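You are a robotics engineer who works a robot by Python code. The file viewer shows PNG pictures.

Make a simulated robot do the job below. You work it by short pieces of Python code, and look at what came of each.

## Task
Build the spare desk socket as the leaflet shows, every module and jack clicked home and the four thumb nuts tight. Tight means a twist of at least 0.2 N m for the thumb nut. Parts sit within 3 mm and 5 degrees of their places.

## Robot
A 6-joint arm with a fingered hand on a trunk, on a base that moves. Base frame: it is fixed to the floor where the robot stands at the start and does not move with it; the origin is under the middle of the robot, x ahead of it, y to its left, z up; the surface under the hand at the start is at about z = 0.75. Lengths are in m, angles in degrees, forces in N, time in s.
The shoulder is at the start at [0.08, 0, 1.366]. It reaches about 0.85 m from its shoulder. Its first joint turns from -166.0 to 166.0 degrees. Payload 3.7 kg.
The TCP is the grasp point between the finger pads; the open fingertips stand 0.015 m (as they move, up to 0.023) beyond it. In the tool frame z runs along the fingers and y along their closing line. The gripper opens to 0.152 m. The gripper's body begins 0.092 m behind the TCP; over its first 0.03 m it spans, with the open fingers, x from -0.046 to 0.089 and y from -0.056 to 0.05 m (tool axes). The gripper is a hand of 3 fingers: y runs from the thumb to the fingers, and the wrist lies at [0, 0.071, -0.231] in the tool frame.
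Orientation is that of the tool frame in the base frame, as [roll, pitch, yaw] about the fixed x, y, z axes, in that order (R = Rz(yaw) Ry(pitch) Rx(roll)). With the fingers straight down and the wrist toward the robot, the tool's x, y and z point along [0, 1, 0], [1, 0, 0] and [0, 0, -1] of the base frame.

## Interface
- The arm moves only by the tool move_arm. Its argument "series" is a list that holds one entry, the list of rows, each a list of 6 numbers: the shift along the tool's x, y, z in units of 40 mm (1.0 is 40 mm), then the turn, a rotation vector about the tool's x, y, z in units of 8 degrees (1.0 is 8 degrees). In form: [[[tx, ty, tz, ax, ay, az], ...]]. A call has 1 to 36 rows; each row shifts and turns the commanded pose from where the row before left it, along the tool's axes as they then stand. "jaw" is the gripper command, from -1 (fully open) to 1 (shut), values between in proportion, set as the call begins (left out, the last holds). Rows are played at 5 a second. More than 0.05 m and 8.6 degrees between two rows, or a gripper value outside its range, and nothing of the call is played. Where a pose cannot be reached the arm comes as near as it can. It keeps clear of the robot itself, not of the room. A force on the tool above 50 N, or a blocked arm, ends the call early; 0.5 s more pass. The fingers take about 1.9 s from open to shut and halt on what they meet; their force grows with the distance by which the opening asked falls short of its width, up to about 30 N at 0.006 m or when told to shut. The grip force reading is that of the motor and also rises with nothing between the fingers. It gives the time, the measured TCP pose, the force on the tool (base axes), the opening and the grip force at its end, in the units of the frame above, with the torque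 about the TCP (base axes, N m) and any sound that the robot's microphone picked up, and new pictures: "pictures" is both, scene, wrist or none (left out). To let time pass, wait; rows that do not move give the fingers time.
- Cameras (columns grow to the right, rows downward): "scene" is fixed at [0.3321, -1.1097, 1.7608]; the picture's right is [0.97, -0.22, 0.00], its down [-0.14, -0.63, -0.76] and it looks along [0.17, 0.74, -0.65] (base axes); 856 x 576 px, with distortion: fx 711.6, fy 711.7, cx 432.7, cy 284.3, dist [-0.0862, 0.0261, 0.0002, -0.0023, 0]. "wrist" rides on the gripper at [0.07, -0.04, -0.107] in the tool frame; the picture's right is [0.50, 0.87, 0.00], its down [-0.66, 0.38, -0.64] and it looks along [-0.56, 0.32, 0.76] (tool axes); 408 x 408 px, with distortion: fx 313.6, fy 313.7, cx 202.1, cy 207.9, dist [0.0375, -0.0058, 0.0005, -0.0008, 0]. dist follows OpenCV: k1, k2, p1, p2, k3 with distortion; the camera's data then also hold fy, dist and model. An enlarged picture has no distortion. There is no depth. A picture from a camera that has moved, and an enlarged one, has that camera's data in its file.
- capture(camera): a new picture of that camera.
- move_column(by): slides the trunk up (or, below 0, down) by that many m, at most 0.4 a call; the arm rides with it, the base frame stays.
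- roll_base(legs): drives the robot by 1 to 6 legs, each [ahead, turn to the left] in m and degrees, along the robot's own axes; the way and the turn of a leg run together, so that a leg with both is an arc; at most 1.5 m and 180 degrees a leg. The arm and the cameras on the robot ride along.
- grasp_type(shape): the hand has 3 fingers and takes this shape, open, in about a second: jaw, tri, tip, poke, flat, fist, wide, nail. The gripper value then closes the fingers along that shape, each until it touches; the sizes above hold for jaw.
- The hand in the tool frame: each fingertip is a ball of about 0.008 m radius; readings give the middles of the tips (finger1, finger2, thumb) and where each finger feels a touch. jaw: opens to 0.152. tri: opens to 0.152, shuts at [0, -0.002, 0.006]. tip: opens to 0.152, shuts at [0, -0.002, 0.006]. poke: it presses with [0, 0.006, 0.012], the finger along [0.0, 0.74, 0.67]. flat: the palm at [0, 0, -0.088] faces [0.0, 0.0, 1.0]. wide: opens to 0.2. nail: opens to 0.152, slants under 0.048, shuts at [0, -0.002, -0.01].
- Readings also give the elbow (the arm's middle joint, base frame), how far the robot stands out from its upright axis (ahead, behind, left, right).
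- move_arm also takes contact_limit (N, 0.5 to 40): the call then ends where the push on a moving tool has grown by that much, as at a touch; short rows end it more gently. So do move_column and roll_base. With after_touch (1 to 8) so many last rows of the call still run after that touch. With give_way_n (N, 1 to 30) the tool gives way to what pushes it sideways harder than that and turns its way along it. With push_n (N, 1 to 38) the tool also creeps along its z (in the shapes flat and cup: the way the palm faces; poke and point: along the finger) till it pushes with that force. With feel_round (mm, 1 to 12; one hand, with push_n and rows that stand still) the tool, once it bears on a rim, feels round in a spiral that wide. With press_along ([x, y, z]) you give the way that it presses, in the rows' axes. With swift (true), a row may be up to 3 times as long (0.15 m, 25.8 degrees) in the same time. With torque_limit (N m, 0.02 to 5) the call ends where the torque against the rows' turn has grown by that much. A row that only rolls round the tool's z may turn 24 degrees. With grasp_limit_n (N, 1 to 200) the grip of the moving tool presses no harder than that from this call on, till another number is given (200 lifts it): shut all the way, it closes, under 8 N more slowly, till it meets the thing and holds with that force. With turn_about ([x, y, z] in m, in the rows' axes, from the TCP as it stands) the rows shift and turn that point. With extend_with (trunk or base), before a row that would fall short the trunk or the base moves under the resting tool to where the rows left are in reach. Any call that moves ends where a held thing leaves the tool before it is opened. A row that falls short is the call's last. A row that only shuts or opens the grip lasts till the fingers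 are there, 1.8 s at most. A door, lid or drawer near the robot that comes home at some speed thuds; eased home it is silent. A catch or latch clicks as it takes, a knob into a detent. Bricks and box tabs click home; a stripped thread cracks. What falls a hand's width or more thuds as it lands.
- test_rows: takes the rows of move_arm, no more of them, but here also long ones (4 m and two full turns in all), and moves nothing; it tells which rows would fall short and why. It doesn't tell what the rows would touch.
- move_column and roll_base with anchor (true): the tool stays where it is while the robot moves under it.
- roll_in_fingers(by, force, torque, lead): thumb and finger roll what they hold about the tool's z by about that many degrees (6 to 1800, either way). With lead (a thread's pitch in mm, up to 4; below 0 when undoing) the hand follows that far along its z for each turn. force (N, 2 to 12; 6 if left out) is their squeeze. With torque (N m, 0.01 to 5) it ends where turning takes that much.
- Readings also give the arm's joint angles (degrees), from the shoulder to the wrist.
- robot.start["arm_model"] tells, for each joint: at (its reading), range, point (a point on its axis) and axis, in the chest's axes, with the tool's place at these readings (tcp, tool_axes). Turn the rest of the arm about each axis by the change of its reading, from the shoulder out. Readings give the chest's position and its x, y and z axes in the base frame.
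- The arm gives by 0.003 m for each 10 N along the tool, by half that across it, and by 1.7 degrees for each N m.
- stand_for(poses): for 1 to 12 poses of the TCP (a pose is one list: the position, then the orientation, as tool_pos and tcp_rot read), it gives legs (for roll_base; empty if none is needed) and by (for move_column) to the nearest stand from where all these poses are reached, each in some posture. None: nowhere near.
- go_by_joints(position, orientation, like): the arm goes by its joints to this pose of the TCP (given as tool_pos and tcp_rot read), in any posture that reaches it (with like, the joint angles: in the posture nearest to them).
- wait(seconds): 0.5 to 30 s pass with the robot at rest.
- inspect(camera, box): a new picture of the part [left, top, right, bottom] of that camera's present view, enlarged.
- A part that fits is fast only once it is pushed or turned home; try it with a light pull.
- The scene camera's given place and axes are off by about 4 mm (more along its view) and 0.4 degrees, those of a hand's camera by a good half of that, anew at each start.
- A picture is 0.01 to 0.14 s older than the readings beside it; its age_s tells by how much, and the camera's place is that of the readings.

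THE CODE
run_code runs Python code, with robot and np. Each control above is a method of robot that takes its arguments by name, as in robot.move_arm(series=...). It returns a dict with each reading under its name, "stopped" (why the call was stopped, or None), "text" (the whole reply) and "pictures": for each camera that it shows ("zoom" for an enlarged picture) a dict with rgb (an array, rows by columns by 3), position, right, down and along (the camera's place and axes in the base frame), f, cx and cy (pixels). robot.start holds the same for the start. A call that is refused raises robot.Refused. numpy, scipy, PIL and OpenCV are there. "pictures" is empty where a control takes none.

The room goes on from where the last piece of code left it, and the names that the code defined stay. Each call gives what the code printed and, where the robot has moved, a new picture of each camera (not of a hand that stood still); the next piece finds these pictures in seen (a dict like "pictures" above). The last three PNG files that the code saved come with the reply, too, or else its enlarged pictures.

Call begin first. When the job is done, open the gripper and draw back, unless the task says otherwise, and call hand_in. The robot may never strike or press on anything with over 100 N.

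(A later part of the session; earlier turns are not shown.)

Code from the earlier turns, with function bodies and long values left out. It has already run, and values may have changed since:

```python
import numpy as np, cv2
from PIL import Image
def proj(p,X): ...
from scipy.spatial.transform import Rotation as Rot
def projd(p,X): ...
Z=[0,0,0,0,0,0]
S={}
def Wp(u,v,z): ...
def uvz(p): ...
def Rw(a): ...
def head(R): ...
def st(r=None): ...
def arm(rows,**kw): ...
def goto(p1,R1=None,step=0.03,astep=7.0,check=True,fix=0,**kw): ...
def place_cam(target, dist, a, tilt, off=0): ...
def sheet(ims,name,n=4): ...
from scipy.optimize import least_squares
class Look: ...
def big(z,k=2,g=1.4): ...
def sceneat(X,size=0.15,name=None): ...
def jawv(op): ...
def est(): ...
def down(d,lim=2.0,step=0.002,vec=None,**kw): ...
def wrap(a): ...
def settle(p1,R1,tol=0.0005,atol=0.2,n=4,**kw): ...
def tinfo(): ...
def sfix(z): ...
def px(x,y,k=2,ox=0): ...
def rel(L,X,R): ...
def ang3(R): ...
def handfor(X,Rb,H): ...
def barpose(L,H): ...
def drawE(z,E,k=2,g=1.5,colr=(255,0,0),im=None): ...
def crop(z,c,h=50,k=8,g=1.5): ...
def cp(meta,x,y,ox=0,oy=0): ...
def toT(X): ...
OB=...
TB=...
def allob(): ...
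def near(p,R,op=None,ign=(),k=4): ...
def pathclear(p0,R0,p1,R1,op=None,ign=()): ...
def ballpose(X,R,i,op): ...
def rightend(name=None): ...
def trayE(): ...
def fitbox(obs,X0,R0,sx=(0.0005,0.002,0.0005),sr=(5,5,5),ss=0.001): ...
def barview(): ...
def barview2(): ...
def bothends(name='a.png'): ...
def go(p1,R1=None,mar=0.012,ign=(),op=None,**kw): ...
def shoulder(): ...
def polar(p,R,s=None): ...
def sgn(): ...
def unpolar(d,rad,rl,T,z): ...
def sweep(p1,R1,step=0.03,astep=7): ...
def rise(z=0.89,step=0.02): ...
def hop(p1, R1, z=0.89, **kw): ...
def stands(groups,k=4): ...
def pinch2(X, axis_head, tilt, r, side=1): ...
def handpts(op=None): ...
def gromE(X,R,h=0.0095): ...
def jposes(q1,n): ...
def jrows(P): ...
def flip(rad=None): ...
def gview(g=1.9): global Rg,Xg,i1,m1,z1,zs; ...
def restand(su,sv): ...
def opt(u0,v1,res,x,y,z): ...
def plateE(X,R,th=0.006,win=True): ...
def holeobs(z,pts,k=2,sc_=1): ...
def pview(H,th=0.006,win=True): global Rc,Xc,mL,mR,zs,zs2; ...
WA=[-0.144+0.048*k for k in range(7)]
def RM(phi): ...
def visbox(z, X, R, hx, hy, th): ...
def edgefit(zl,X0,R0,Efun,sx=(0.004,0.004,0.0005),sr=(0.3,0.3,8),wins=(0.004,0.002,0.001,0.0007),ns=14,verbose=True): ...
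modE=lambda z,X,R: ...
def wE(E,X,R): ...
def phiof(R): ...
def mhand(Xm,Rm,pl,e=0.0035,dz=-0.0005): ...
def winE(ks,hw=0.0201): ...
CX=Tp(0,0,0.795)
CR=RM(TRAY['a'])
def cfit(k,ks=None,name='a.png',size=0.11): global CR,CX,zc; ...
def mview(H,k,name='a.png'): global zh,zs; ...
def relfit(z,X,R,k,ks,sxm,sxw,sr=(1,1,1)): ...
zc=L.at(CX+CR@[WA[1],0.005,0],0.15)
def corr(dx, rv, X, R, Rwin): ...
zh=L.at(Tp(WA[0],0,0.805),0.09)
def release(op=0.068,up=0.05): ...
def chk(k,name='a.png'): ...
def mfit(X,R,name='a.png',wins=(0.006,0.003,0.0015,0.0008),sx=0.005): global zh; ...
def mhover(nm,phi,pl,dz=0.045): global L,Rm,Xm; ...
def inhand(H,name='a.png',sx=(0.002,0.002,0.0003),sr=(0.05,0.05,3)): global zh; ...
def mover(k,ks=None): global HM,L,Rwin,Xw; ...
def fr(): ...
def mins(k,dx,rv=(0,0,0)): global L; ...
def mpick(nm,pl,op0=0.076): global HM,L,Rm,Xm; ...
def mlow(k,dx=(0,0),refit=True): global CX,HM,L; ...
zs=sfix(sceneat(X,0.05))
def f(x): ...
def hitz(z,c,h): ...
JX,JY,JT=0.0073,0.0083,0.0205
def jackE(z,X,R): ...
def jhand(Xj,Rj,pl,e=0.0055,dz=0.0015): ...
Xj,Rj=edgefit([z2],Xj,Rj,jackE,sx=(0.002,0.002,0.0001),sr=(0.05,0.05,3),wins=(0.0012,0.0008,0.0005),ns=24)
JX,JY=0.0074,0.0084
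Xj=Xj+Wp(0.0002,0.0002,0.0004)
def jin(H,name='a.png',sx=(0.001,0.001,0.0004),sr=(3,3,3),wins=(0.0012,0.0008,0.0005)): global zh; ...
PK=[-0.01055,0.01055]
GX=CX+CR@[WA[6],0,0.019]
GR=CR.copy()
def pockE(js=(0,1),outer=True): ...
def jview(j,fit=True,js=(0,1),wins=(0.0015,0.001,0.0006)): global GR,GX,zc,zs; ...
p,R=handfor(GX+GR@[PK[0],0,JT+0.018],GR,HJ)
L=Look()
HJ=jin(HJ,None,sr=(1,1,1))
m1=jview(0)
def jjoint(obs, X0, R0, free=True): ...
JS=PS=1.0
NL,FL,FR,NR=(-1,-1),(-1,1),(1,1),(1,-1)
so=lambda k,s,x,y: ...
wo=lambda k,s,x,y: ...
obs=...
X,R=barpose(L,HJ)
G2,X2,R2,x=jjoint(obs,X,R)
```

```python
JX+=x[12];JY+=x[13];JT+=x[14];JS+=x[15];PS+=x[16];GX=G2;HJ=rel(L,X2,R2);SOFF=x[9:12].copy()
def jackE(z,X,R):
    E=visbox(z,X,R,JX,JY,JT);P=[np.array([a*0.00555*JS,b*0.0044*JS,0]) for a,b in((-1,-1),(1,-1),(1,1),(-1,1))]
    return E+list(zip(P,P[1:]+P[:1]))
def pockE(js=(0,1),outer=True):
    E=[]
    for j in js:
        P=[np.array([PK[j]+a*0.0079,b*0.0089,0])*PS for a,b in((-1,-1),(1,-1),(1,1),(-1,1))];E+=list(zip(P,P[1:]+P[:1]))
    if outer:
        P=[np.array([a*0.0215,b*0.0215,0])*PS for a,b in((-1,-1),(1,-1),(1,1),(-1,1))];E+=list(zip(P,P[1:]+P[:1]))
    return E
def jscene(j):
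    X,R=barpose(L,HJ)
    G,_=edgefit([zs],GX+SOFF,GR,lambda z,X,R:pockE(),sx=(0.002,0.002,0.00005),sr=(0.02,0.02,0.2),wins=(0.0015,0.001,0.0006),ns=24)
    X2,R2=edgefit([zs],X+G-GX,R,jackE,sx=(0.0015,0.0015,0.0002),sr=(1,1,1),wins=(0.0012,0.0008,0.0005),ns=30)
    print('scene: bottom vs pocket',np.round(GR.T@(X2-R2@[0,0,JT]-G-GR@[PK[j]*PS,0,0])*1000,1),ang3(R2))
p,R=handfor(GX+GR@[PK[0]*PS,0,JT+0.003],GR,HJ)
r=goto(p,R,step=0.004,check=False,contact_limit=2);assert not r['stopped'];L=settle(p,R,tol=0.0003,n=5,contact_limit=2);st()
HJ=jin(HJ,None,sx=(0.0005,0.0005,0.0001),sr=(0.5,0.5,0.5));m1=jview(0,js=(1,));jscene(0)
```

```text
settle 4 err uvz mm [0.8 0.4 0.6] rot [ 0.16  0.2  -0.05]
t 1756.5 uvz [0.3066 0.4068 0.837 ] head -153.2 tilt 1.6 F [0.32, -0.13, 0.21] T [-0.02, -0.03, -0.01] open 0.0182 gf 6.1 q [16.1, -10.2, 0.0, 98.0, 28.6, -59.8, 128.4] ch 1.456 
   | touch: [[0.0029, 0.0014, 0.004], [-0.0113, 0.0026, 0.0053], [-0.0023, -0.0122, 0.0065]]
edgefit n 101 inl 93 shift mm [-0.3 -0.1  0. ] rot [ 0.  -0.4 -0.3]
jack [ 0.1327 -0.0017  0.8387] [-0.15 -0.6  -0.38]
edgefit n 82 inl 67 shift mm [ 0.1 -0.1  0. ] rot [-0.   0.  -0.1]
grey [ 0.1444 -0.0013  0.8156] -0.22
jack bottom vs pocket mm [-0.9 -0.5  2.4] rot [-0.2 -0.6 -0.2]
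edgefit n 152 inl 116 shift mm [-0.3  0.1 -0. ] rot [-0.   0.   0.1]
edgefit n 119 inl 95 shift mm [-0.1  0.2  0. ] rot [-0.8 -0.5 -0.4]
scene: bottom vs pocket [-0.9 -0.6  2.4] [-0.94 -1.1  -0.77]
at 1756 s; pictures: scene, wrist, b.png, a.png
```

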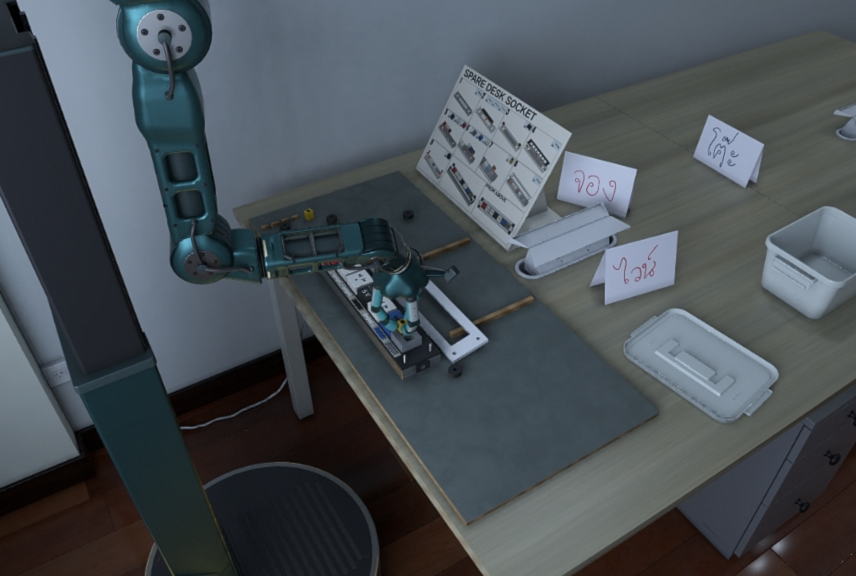

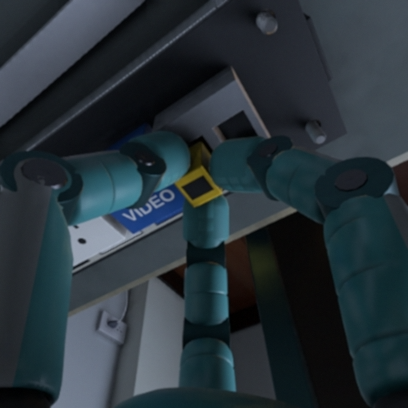

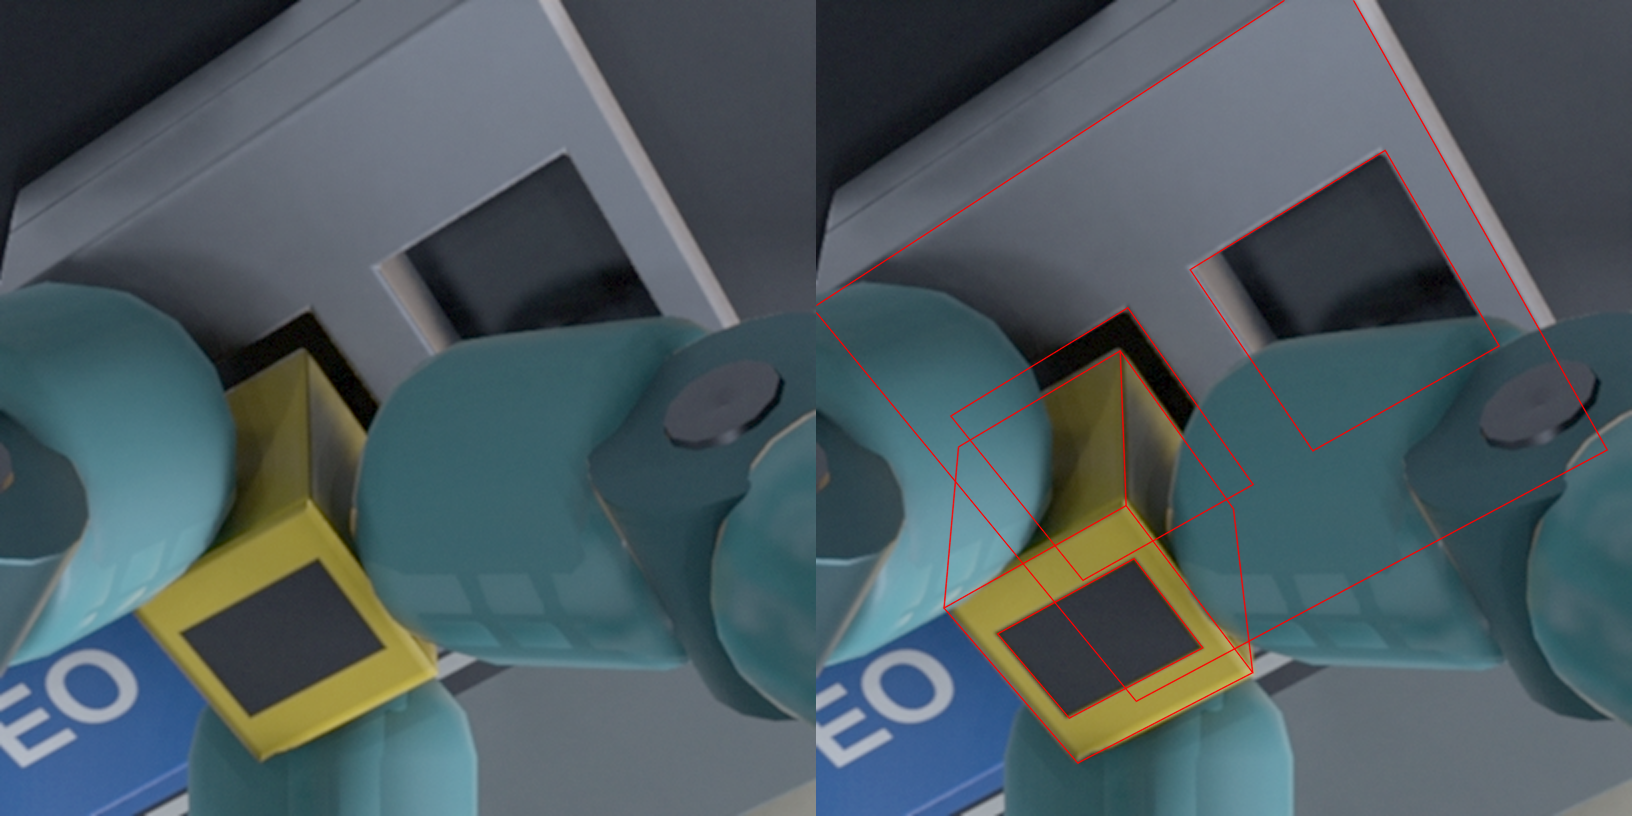

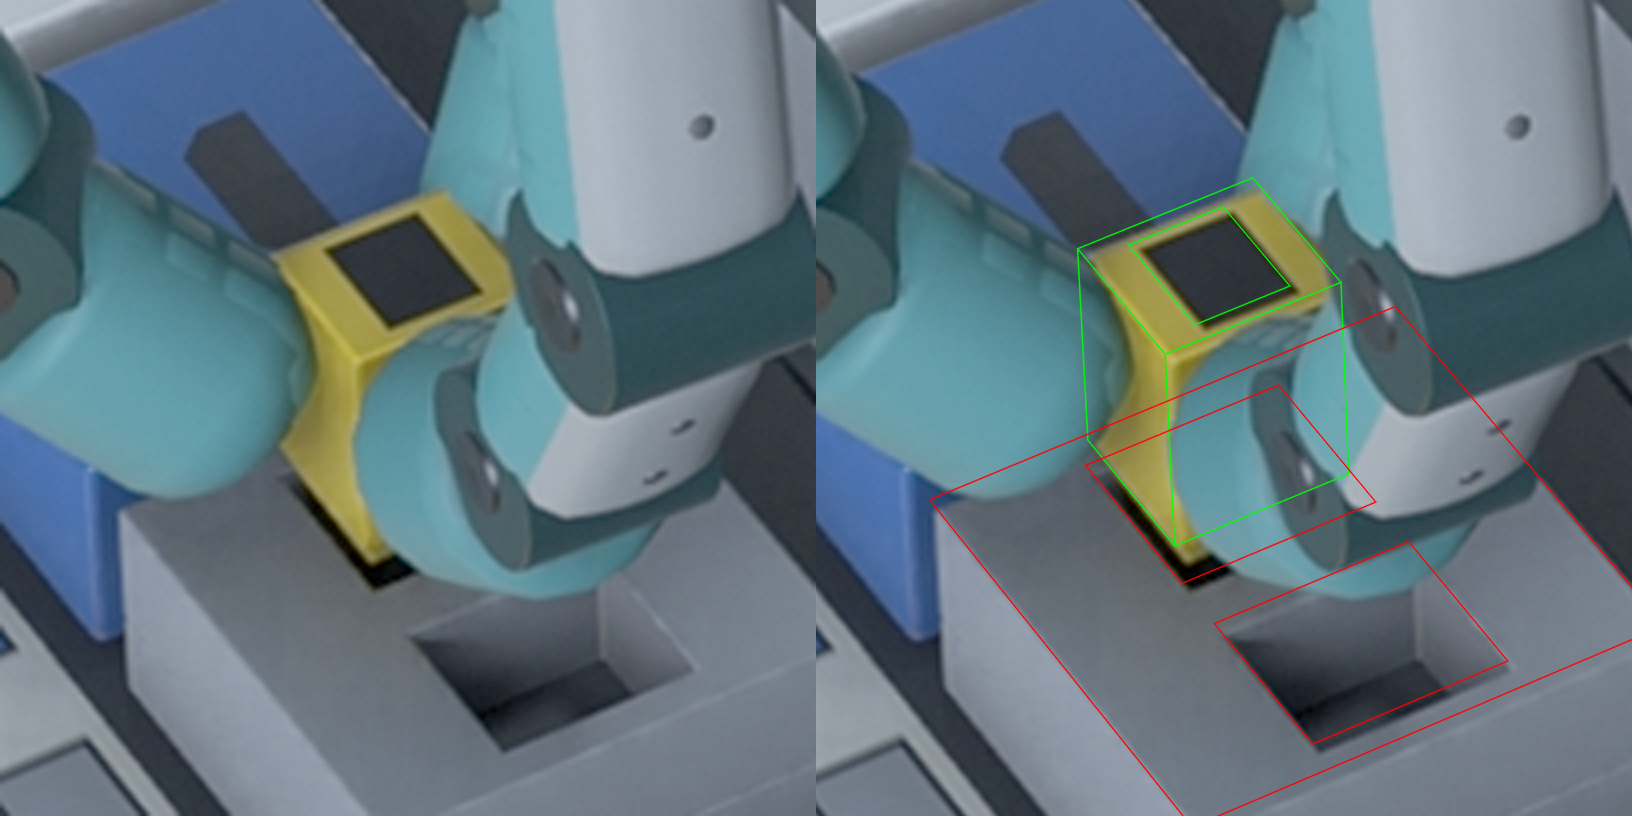

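```python
def jerr(j):
    X,R=barpose(L,HJ);return GR.T@(X-R@[0,0,JT]-GX-GR@[PK[j]*PS,0,0])
def nudge(v):
    Rr=est()[1];arm([list(Rr.T@np.asarray(v)/0.04)+[0,0,0],Z],contact_limit=2)
for it in range(4):
    e=jerr(0);print(np.round(e*1000,1))
    if np.hypot(*e[:2])<0.00035:break
    nudge(-GR@[e[0],e[1],0]*0.9);L=Look()
m1=jview(0,js=(1,));jscene(0)
e=jerr(0)
if np.hypot(*e[:2])<0.0006:
    Rr=est()[1];r=arm([list(Rr.T@[0,0,-0.0008]/0.04)+[0,0,0]]*16,contact_limit=1.5);st();L=Look();print(np.round(jerr(0)*1000,1));m1=jview(0,False)
```

```text
[-1.  -0.5  2.4]
[0.3 0.4 3.9]
[0.2 0.4 3.9]
[ 0.4 -0.8  4. ]
edgefit n 82 inl 72 shift mm [0.  0.3 0. ] rot [-0.  -0.  -0.1]
grey [ 0.1444 -0.001   0.8156] -0.32
jack bottom vs pocket mm [-0.3  0.5  3.8] rot [-0.1 -0.6 -0.1]
edgefit n 162 inl 128 shift mm [-0.3 -0.2 -0. ] rot [0.  0.  0.1]
edgefit n 120 inl 95 shift mm [ 0.4 -0.1 -0. ] rot [-0.8 -0.5  0.1]
scene: bottom vs pocket [0.2 0.1 3.8] [-0.96 -1.03 -0.33]
at 1762 s; pictures: scene, wrist, b.png, a.png
```

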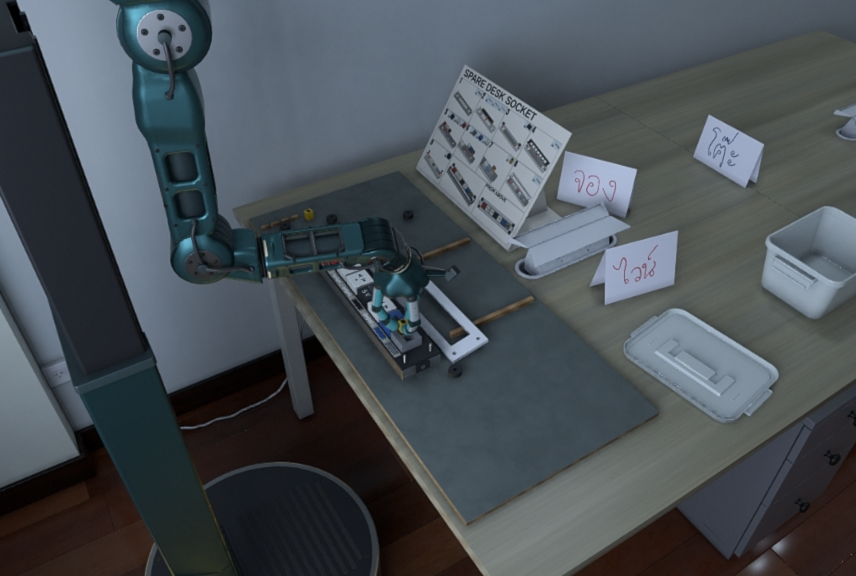

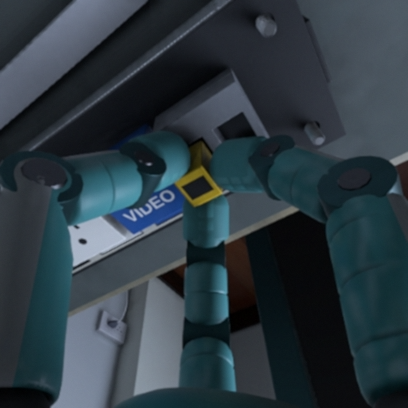

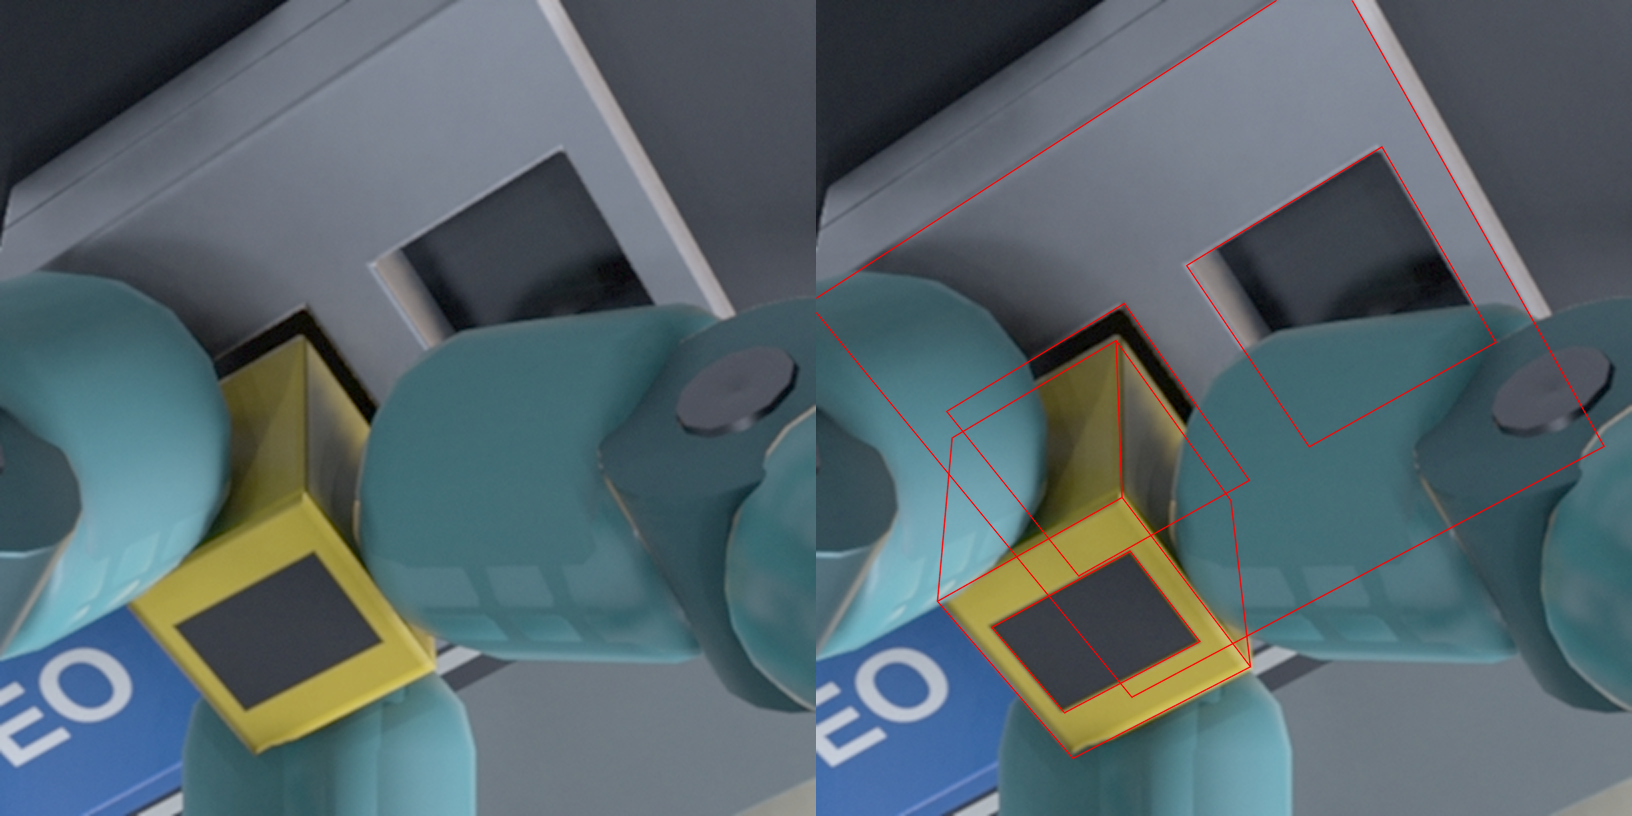

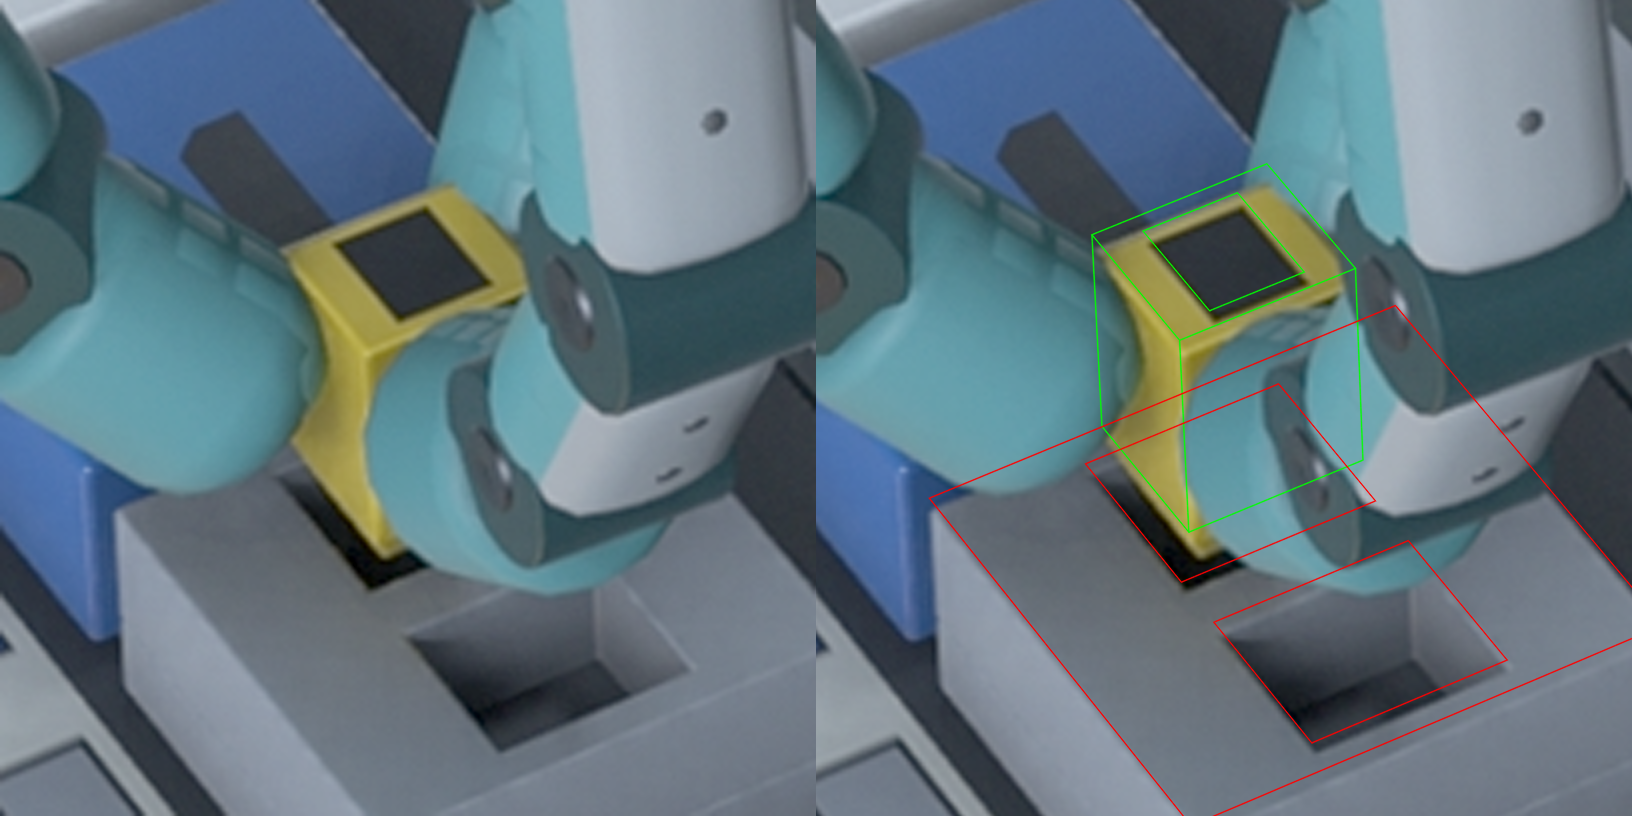

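```python
Rr=est()[1];r=arm([list(Rr.T@[0,0,-0.0008]/0.04)+[0,0,0]]*20,contact_limit=1.5);st();L=Look();tinfo();print(np.round(jerr(0)*1000,1),fr());m1=jview(0,False)
```

```text
t 1765.2 uvz [0.3065 0.4075 0.8294] head -153.3 tilt 1.6 F [0.4, -0.5, -0.2] T [0.0, 0.0, -0.01] open 0.0187 gf 7.6 q [16.2, -9.8, 0.0, 95.9, 29.2, -58.3, 127.3] ch 1.456 STOP:stopped in row 13: the force on the tool changed by as much as was asked; the commanded pose now lies on the row's line, as far along as the tool got
   | touch: [[0.003, 0.0024, 0.0033], [-0.0103, 0.0024, 0.0041], [-0.003, -0.0116, 0.0063]]
   | stopped in row 13: the force on the tool changed by as much as was asked; the commanded pose now lies on the row's line, as far along as the tool got
  finger 0 touch uvz [0.3105 0.4068 0.8261] from ball mm [-6.   1.1 -1.8]
  finger 1 touch uvz [0.2985 0.4002 0.8241] from ball mm [-0.1  6.4 -0.6]
  finger 2 touch uvz [0.2991 0.4162 0.8229] from ball mm [ 0.5 -6.  -1.4]
[-0.1  0.2 -5.2] ([10.2, 15.4, 17.1], [True, True, True], 8.0)
jack bottom vs pocket mm [ 0.   0.2 -5.2] rot [-0.1 -0.6 -0. ]
at 1766 s; pictures: scene, wrist, b.png, a.png
```

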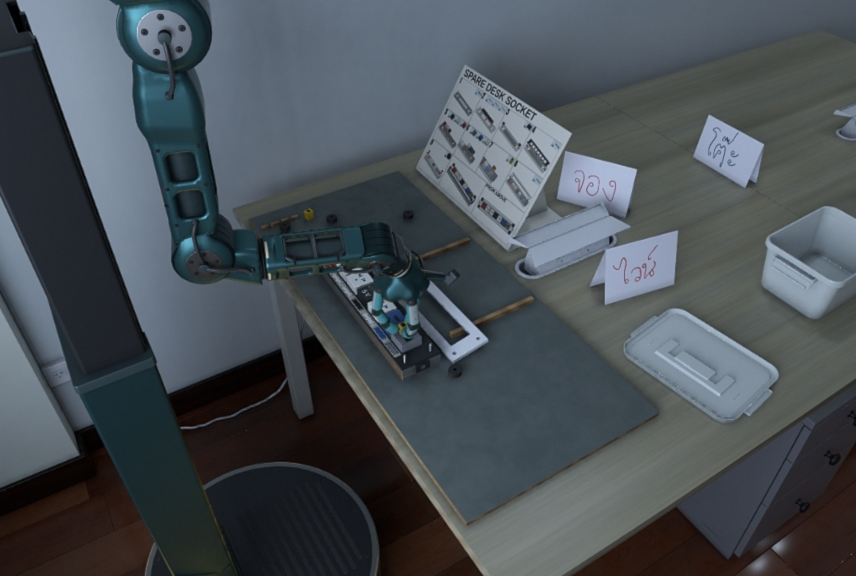

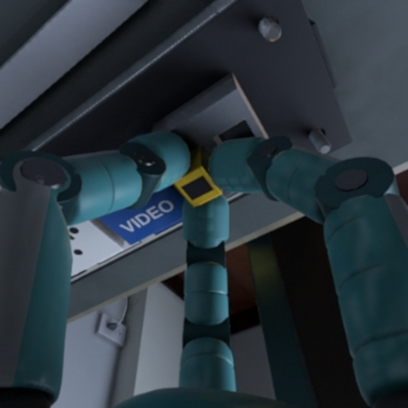

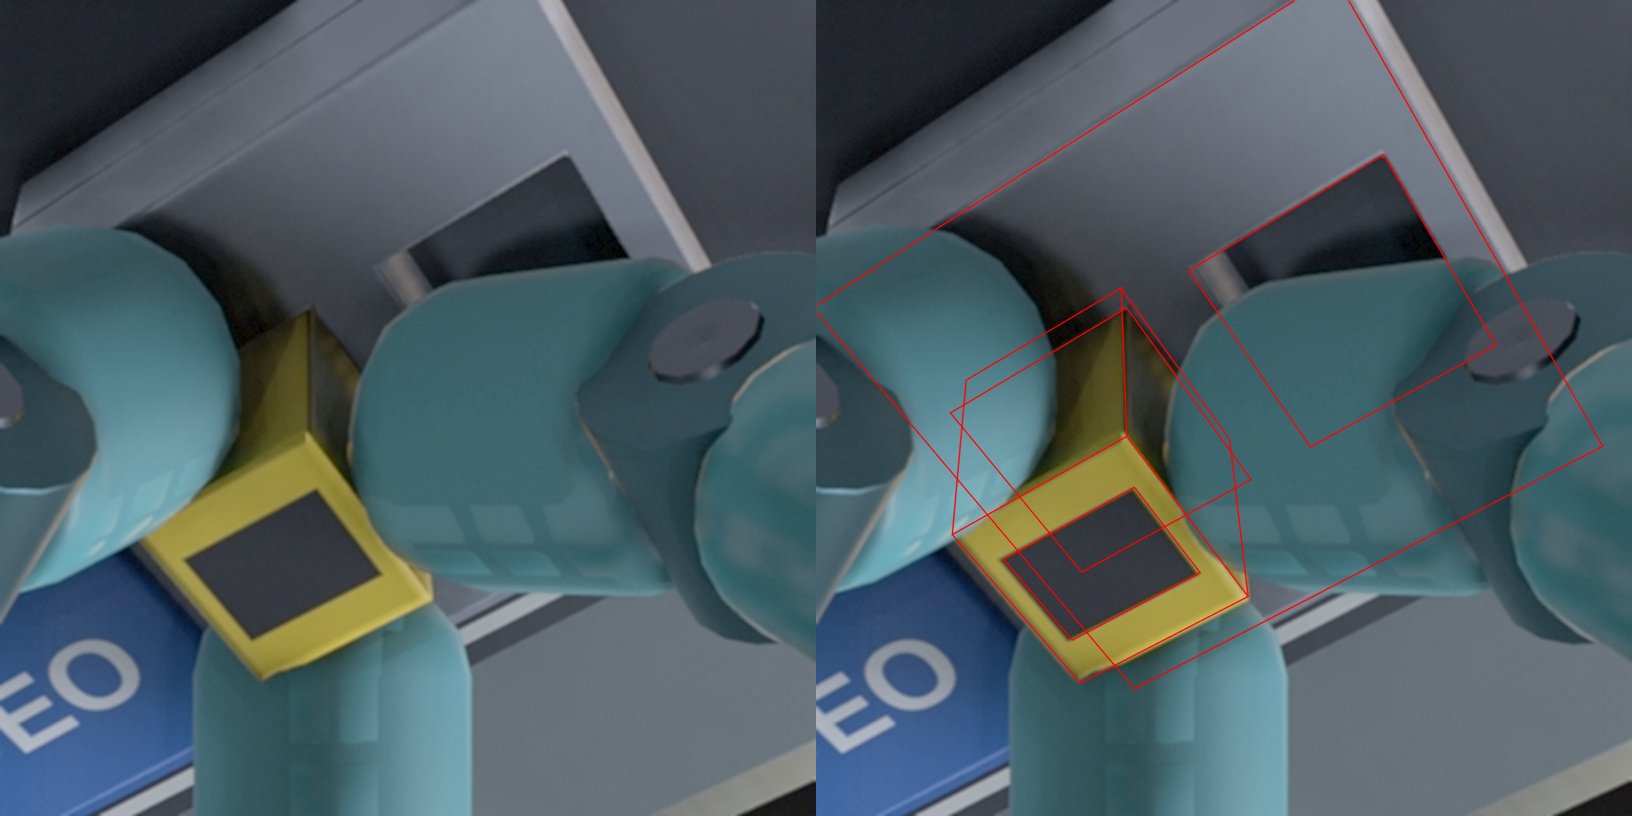

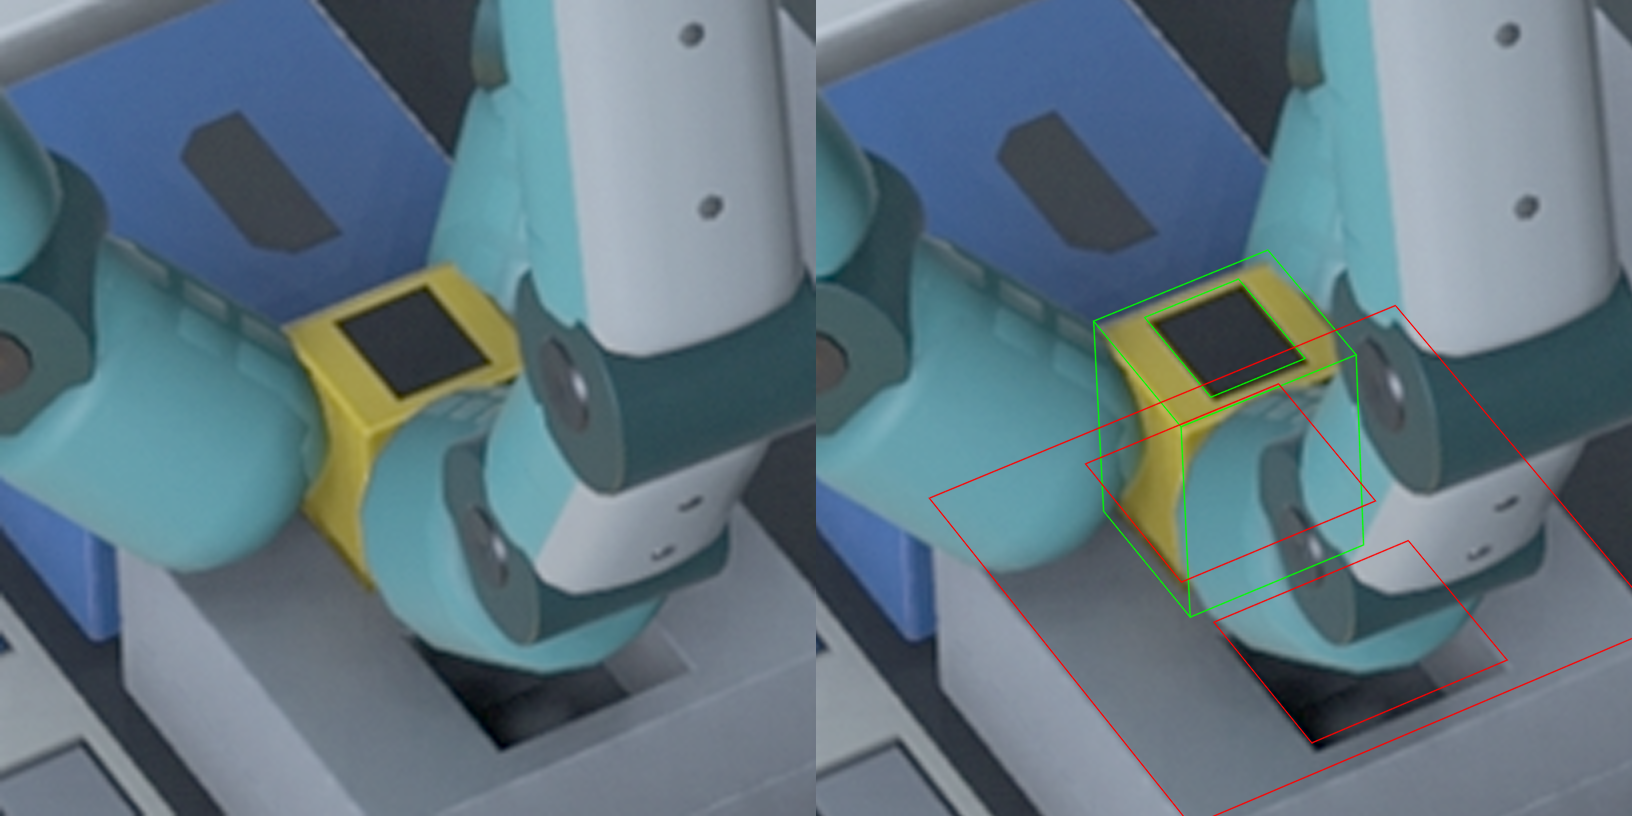

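```python
arm([Z]*5,jaw=jawv(0.034));st();p,R=est();r=goto(p+[0,0,0.03],R,step=0.005,check=False,contact_limit=2);assert not r['stopped']
def jlook(j,name='a.png'):
    global zs,zc
    P=GX+GR@[PK[j]*PS,0,0.005];zs=sfix(sceneat(P,0.06));i1,m1=crop(zs,proj(zs,P),102,4,1.5);zc=L.at(P,0.06);sheet([i1,big(zc,2,1.5)],name,2)
L=Look();jlook(0,'b.png')
def jpress(j,lim=8):
    global L
    R=Rw(head(est()[1]));arm([Z]*8,jaw=1,grasp_limit_n=10);print(fr(),S['fingertips'])
    p=GX+GR@[PK[j]*PS-0.001,0,0.0156+0.0155+0.004];go(p+[0,0,0.006],R,mar=0.004);L=settle(p,R,n=3,contact_limit=2)
    r=down(0.016,lim,0.001);st();tinfo();print('tcp above module',round((est()[0][2]-GX[2])*1000,1));return r
r=jpress(0,6)
```

```text
t 1767.7 uvz [0.3066 0.4078 0.8298] head -153.4 tilt 1.7 F [-0.05, -0.11, 0.79] T [0.0, 0.0, -0.02] open 0.0343 gf 0.0 q [16.2, -9.8, 0.0, 95.9, 29.1, -58.4, 127.4] ch 1.456 
   | touch: [-, [-0.0217, 0.0105, 0.0162], -]
([6.4, 6.6, 6.9], [False, False, False], 9.7) [[0.0057, 0.0028, 0.0062], [-0.0057, 0.0034, 0.0065], [0.0002, -0.0069, 0.0056]]
settle 2 err uvz mm [-0.2 -0.9 -0.1] rot [ 0.01  0.09 -0.04]
t 1778.8 uvz [0.3007 0.4087 0.8412] head -153.2 tilt 0.2 F [0.5, -0.6, 1.1] T [0.03, -0.02, -0.01] open 0.0 gf 10.0 q [16.7, -9.9, 0.0, 98.3, 30.3, -60.7, 128.2] ch 1.456 STOP:stopped in row 13: the force on the tool changed by as much as was asked; the commanded pose now lies on the row's line, as far along as the tool got
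   | heard: snap
   | stopped in row 13: the force on the tool changed by as much as was asked; the commanded pose now lies on the row's line, as far along as the tool got
tcp above module 25.6
at 1779 s; pictures: scene, wrist, b.png
```

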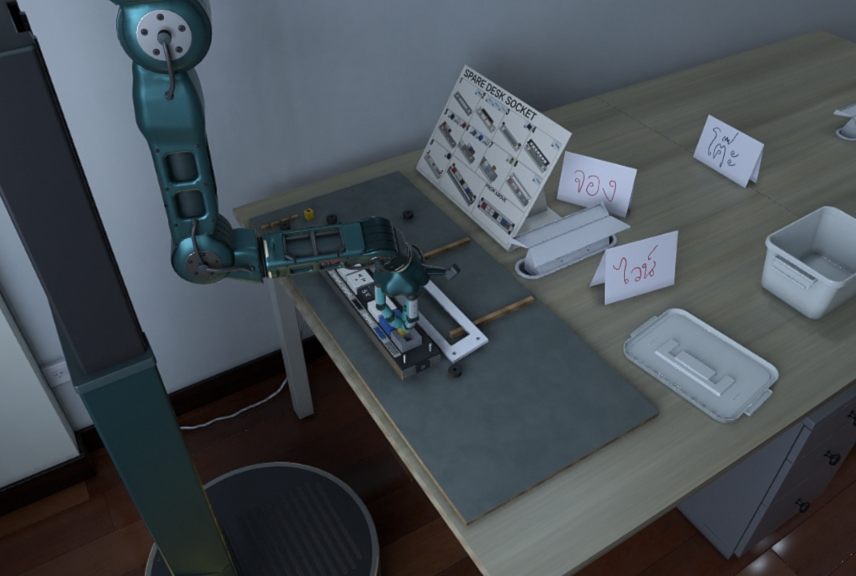

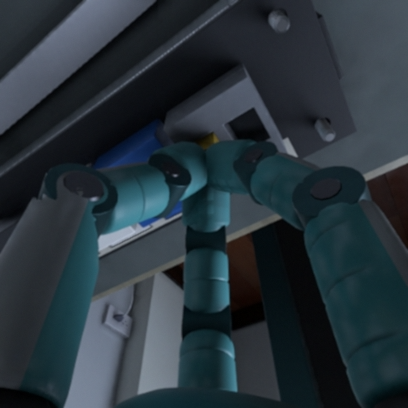

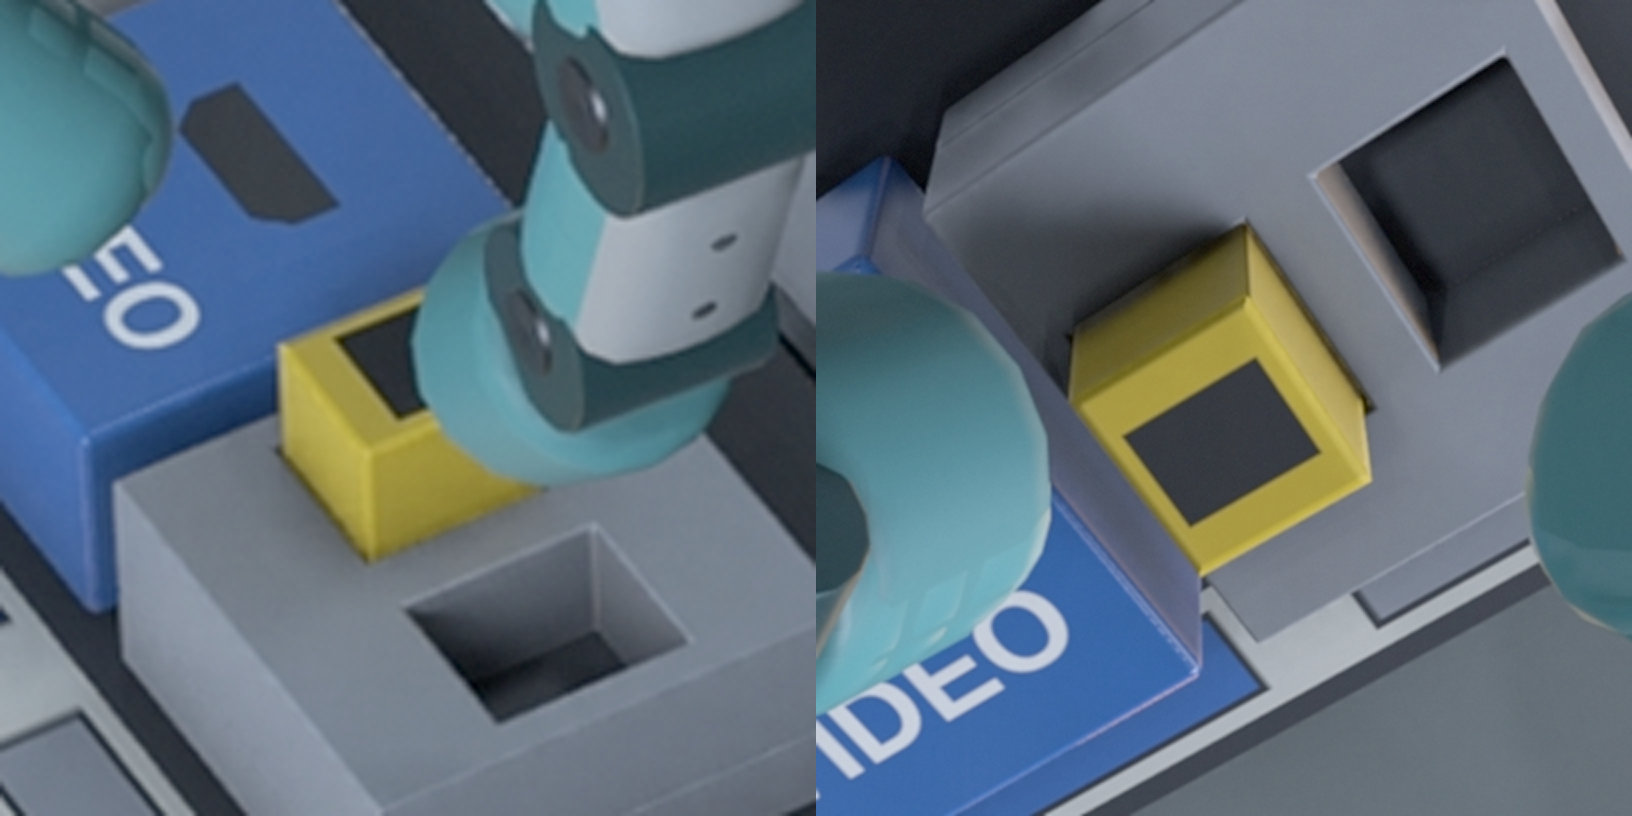

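```python
r=down(0.004,8,0.0007);st();print('tcp above module',round((est()[0][2]-GX[2])*1000,1))
p,R=est();goto(p+[0,0,0.035],R,step=0.008,check=False);arm([Z]*5,jaw=jawv(0.06));L=Look();jlook(0,'b.png')
TB['j0']=(WA[6]+PK[0],0,0,0.0073,0.0083,0.825)
for ph in(13,103,193,283):
    for pl in(-150,90): print(ph,pl,wrap(ph+pl),[round(x,2) for x in polar(Wp(-0.2025,0.4385,0.78),Rw(ph+pl),[0.10,0.12])[:3]])
restand(0.10,0.12)
X=Wp(-0.2025,0.4385,0.775)
a_=[-137,-77][0] if sgn()>0 else -77
p,R=place_cam(X,0.2,a_,0,off=10);print(uvz(p),near(p,R),polar(p,R)[:3])
hop(p,R,z=0.89);go(p,R);L=Look();st()
z1=L.at(X,0.045);Image.fromarray(big(z1,2,1.3)).save('a.png');L.ortho(-0.225,-0.18,0.415,0.46,0.7828,0.00008,'c.png',grid=0.005);
```

```text
t 1780.8 uvz [0.3033 0.409  0.8428] head -153.3 tilt 0.2 F [0.5, 1.5, 1.1] T [0.03, 0.01, 0.01] open 0.0 gf 9.8 q [16.9, -9.7, 0.0, 98.2, 30.3, -60.8, 128.0] ch 1.456 STOP:stopped in row 6: the force on the tool changed by as much as was asked; the commanded pose now lies on the row's line, as far along as the tool got
   | stopped in row 6: the force on the tool changed by as much as was asked; the commanded pose now lies on the row's line, as far along as the tool got
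tcp above module 26.5
13 -150 -137 [np.float64(0.44), np.float64(43.52), np.float64(179.48)]
13 90 103 [np.float64(0.44), np.float64(43.52), np.float64(59.48)]
103 -150 -47 [np.float64(0.44), np.float64(43.52), np.float64(-90.52)]
103 90 -167 [np.float64(0.44), np.float64(43.52), np.float64(149.48)]
193 -150 43 [np.float64(0.44), np.float64(43.52), np.float64(-0.52)]
193 90 -77 [np.float64(0.44), np.float64(43.52), np.float64(-120.52)]
283 -150 133 [np.float64(0.44), np.float64(43.52), np.float64(89.48)]
283 90 13 [np.float64(0.44), np.float64(43.52), np.float64(-30.52)]
legs [[0.0, 89.709], [0.167, 0.0], [0.0, -89.659]] shoulder [0.099 0.12 ] hd 0.1 None
[-0.21613848  0.45201357  0.84133646] [('jack1', 41.9), ('nut2', 57.0), ('rack1', 63.0), ('mat', 64.7)] (np.float64(0.45796598124137133), np.float64(43.47859301842216), np.float64(-120.47859301842217))
t 1805.1 uvz [-0.2168  0.4524  0.8405] head -76.9 tilt 0.2 F [0.91, 0.03, 0.18] T [-0.01, 0.02, -0.01] open 0.0594 gf 0.1 q [-35.2, 25.9, 0.0, 51.1, 40.7, -65.9, 98.8] ch 1.457
at 1805 s; pictures: scene, wrist, b.png, a.png, c.png
```

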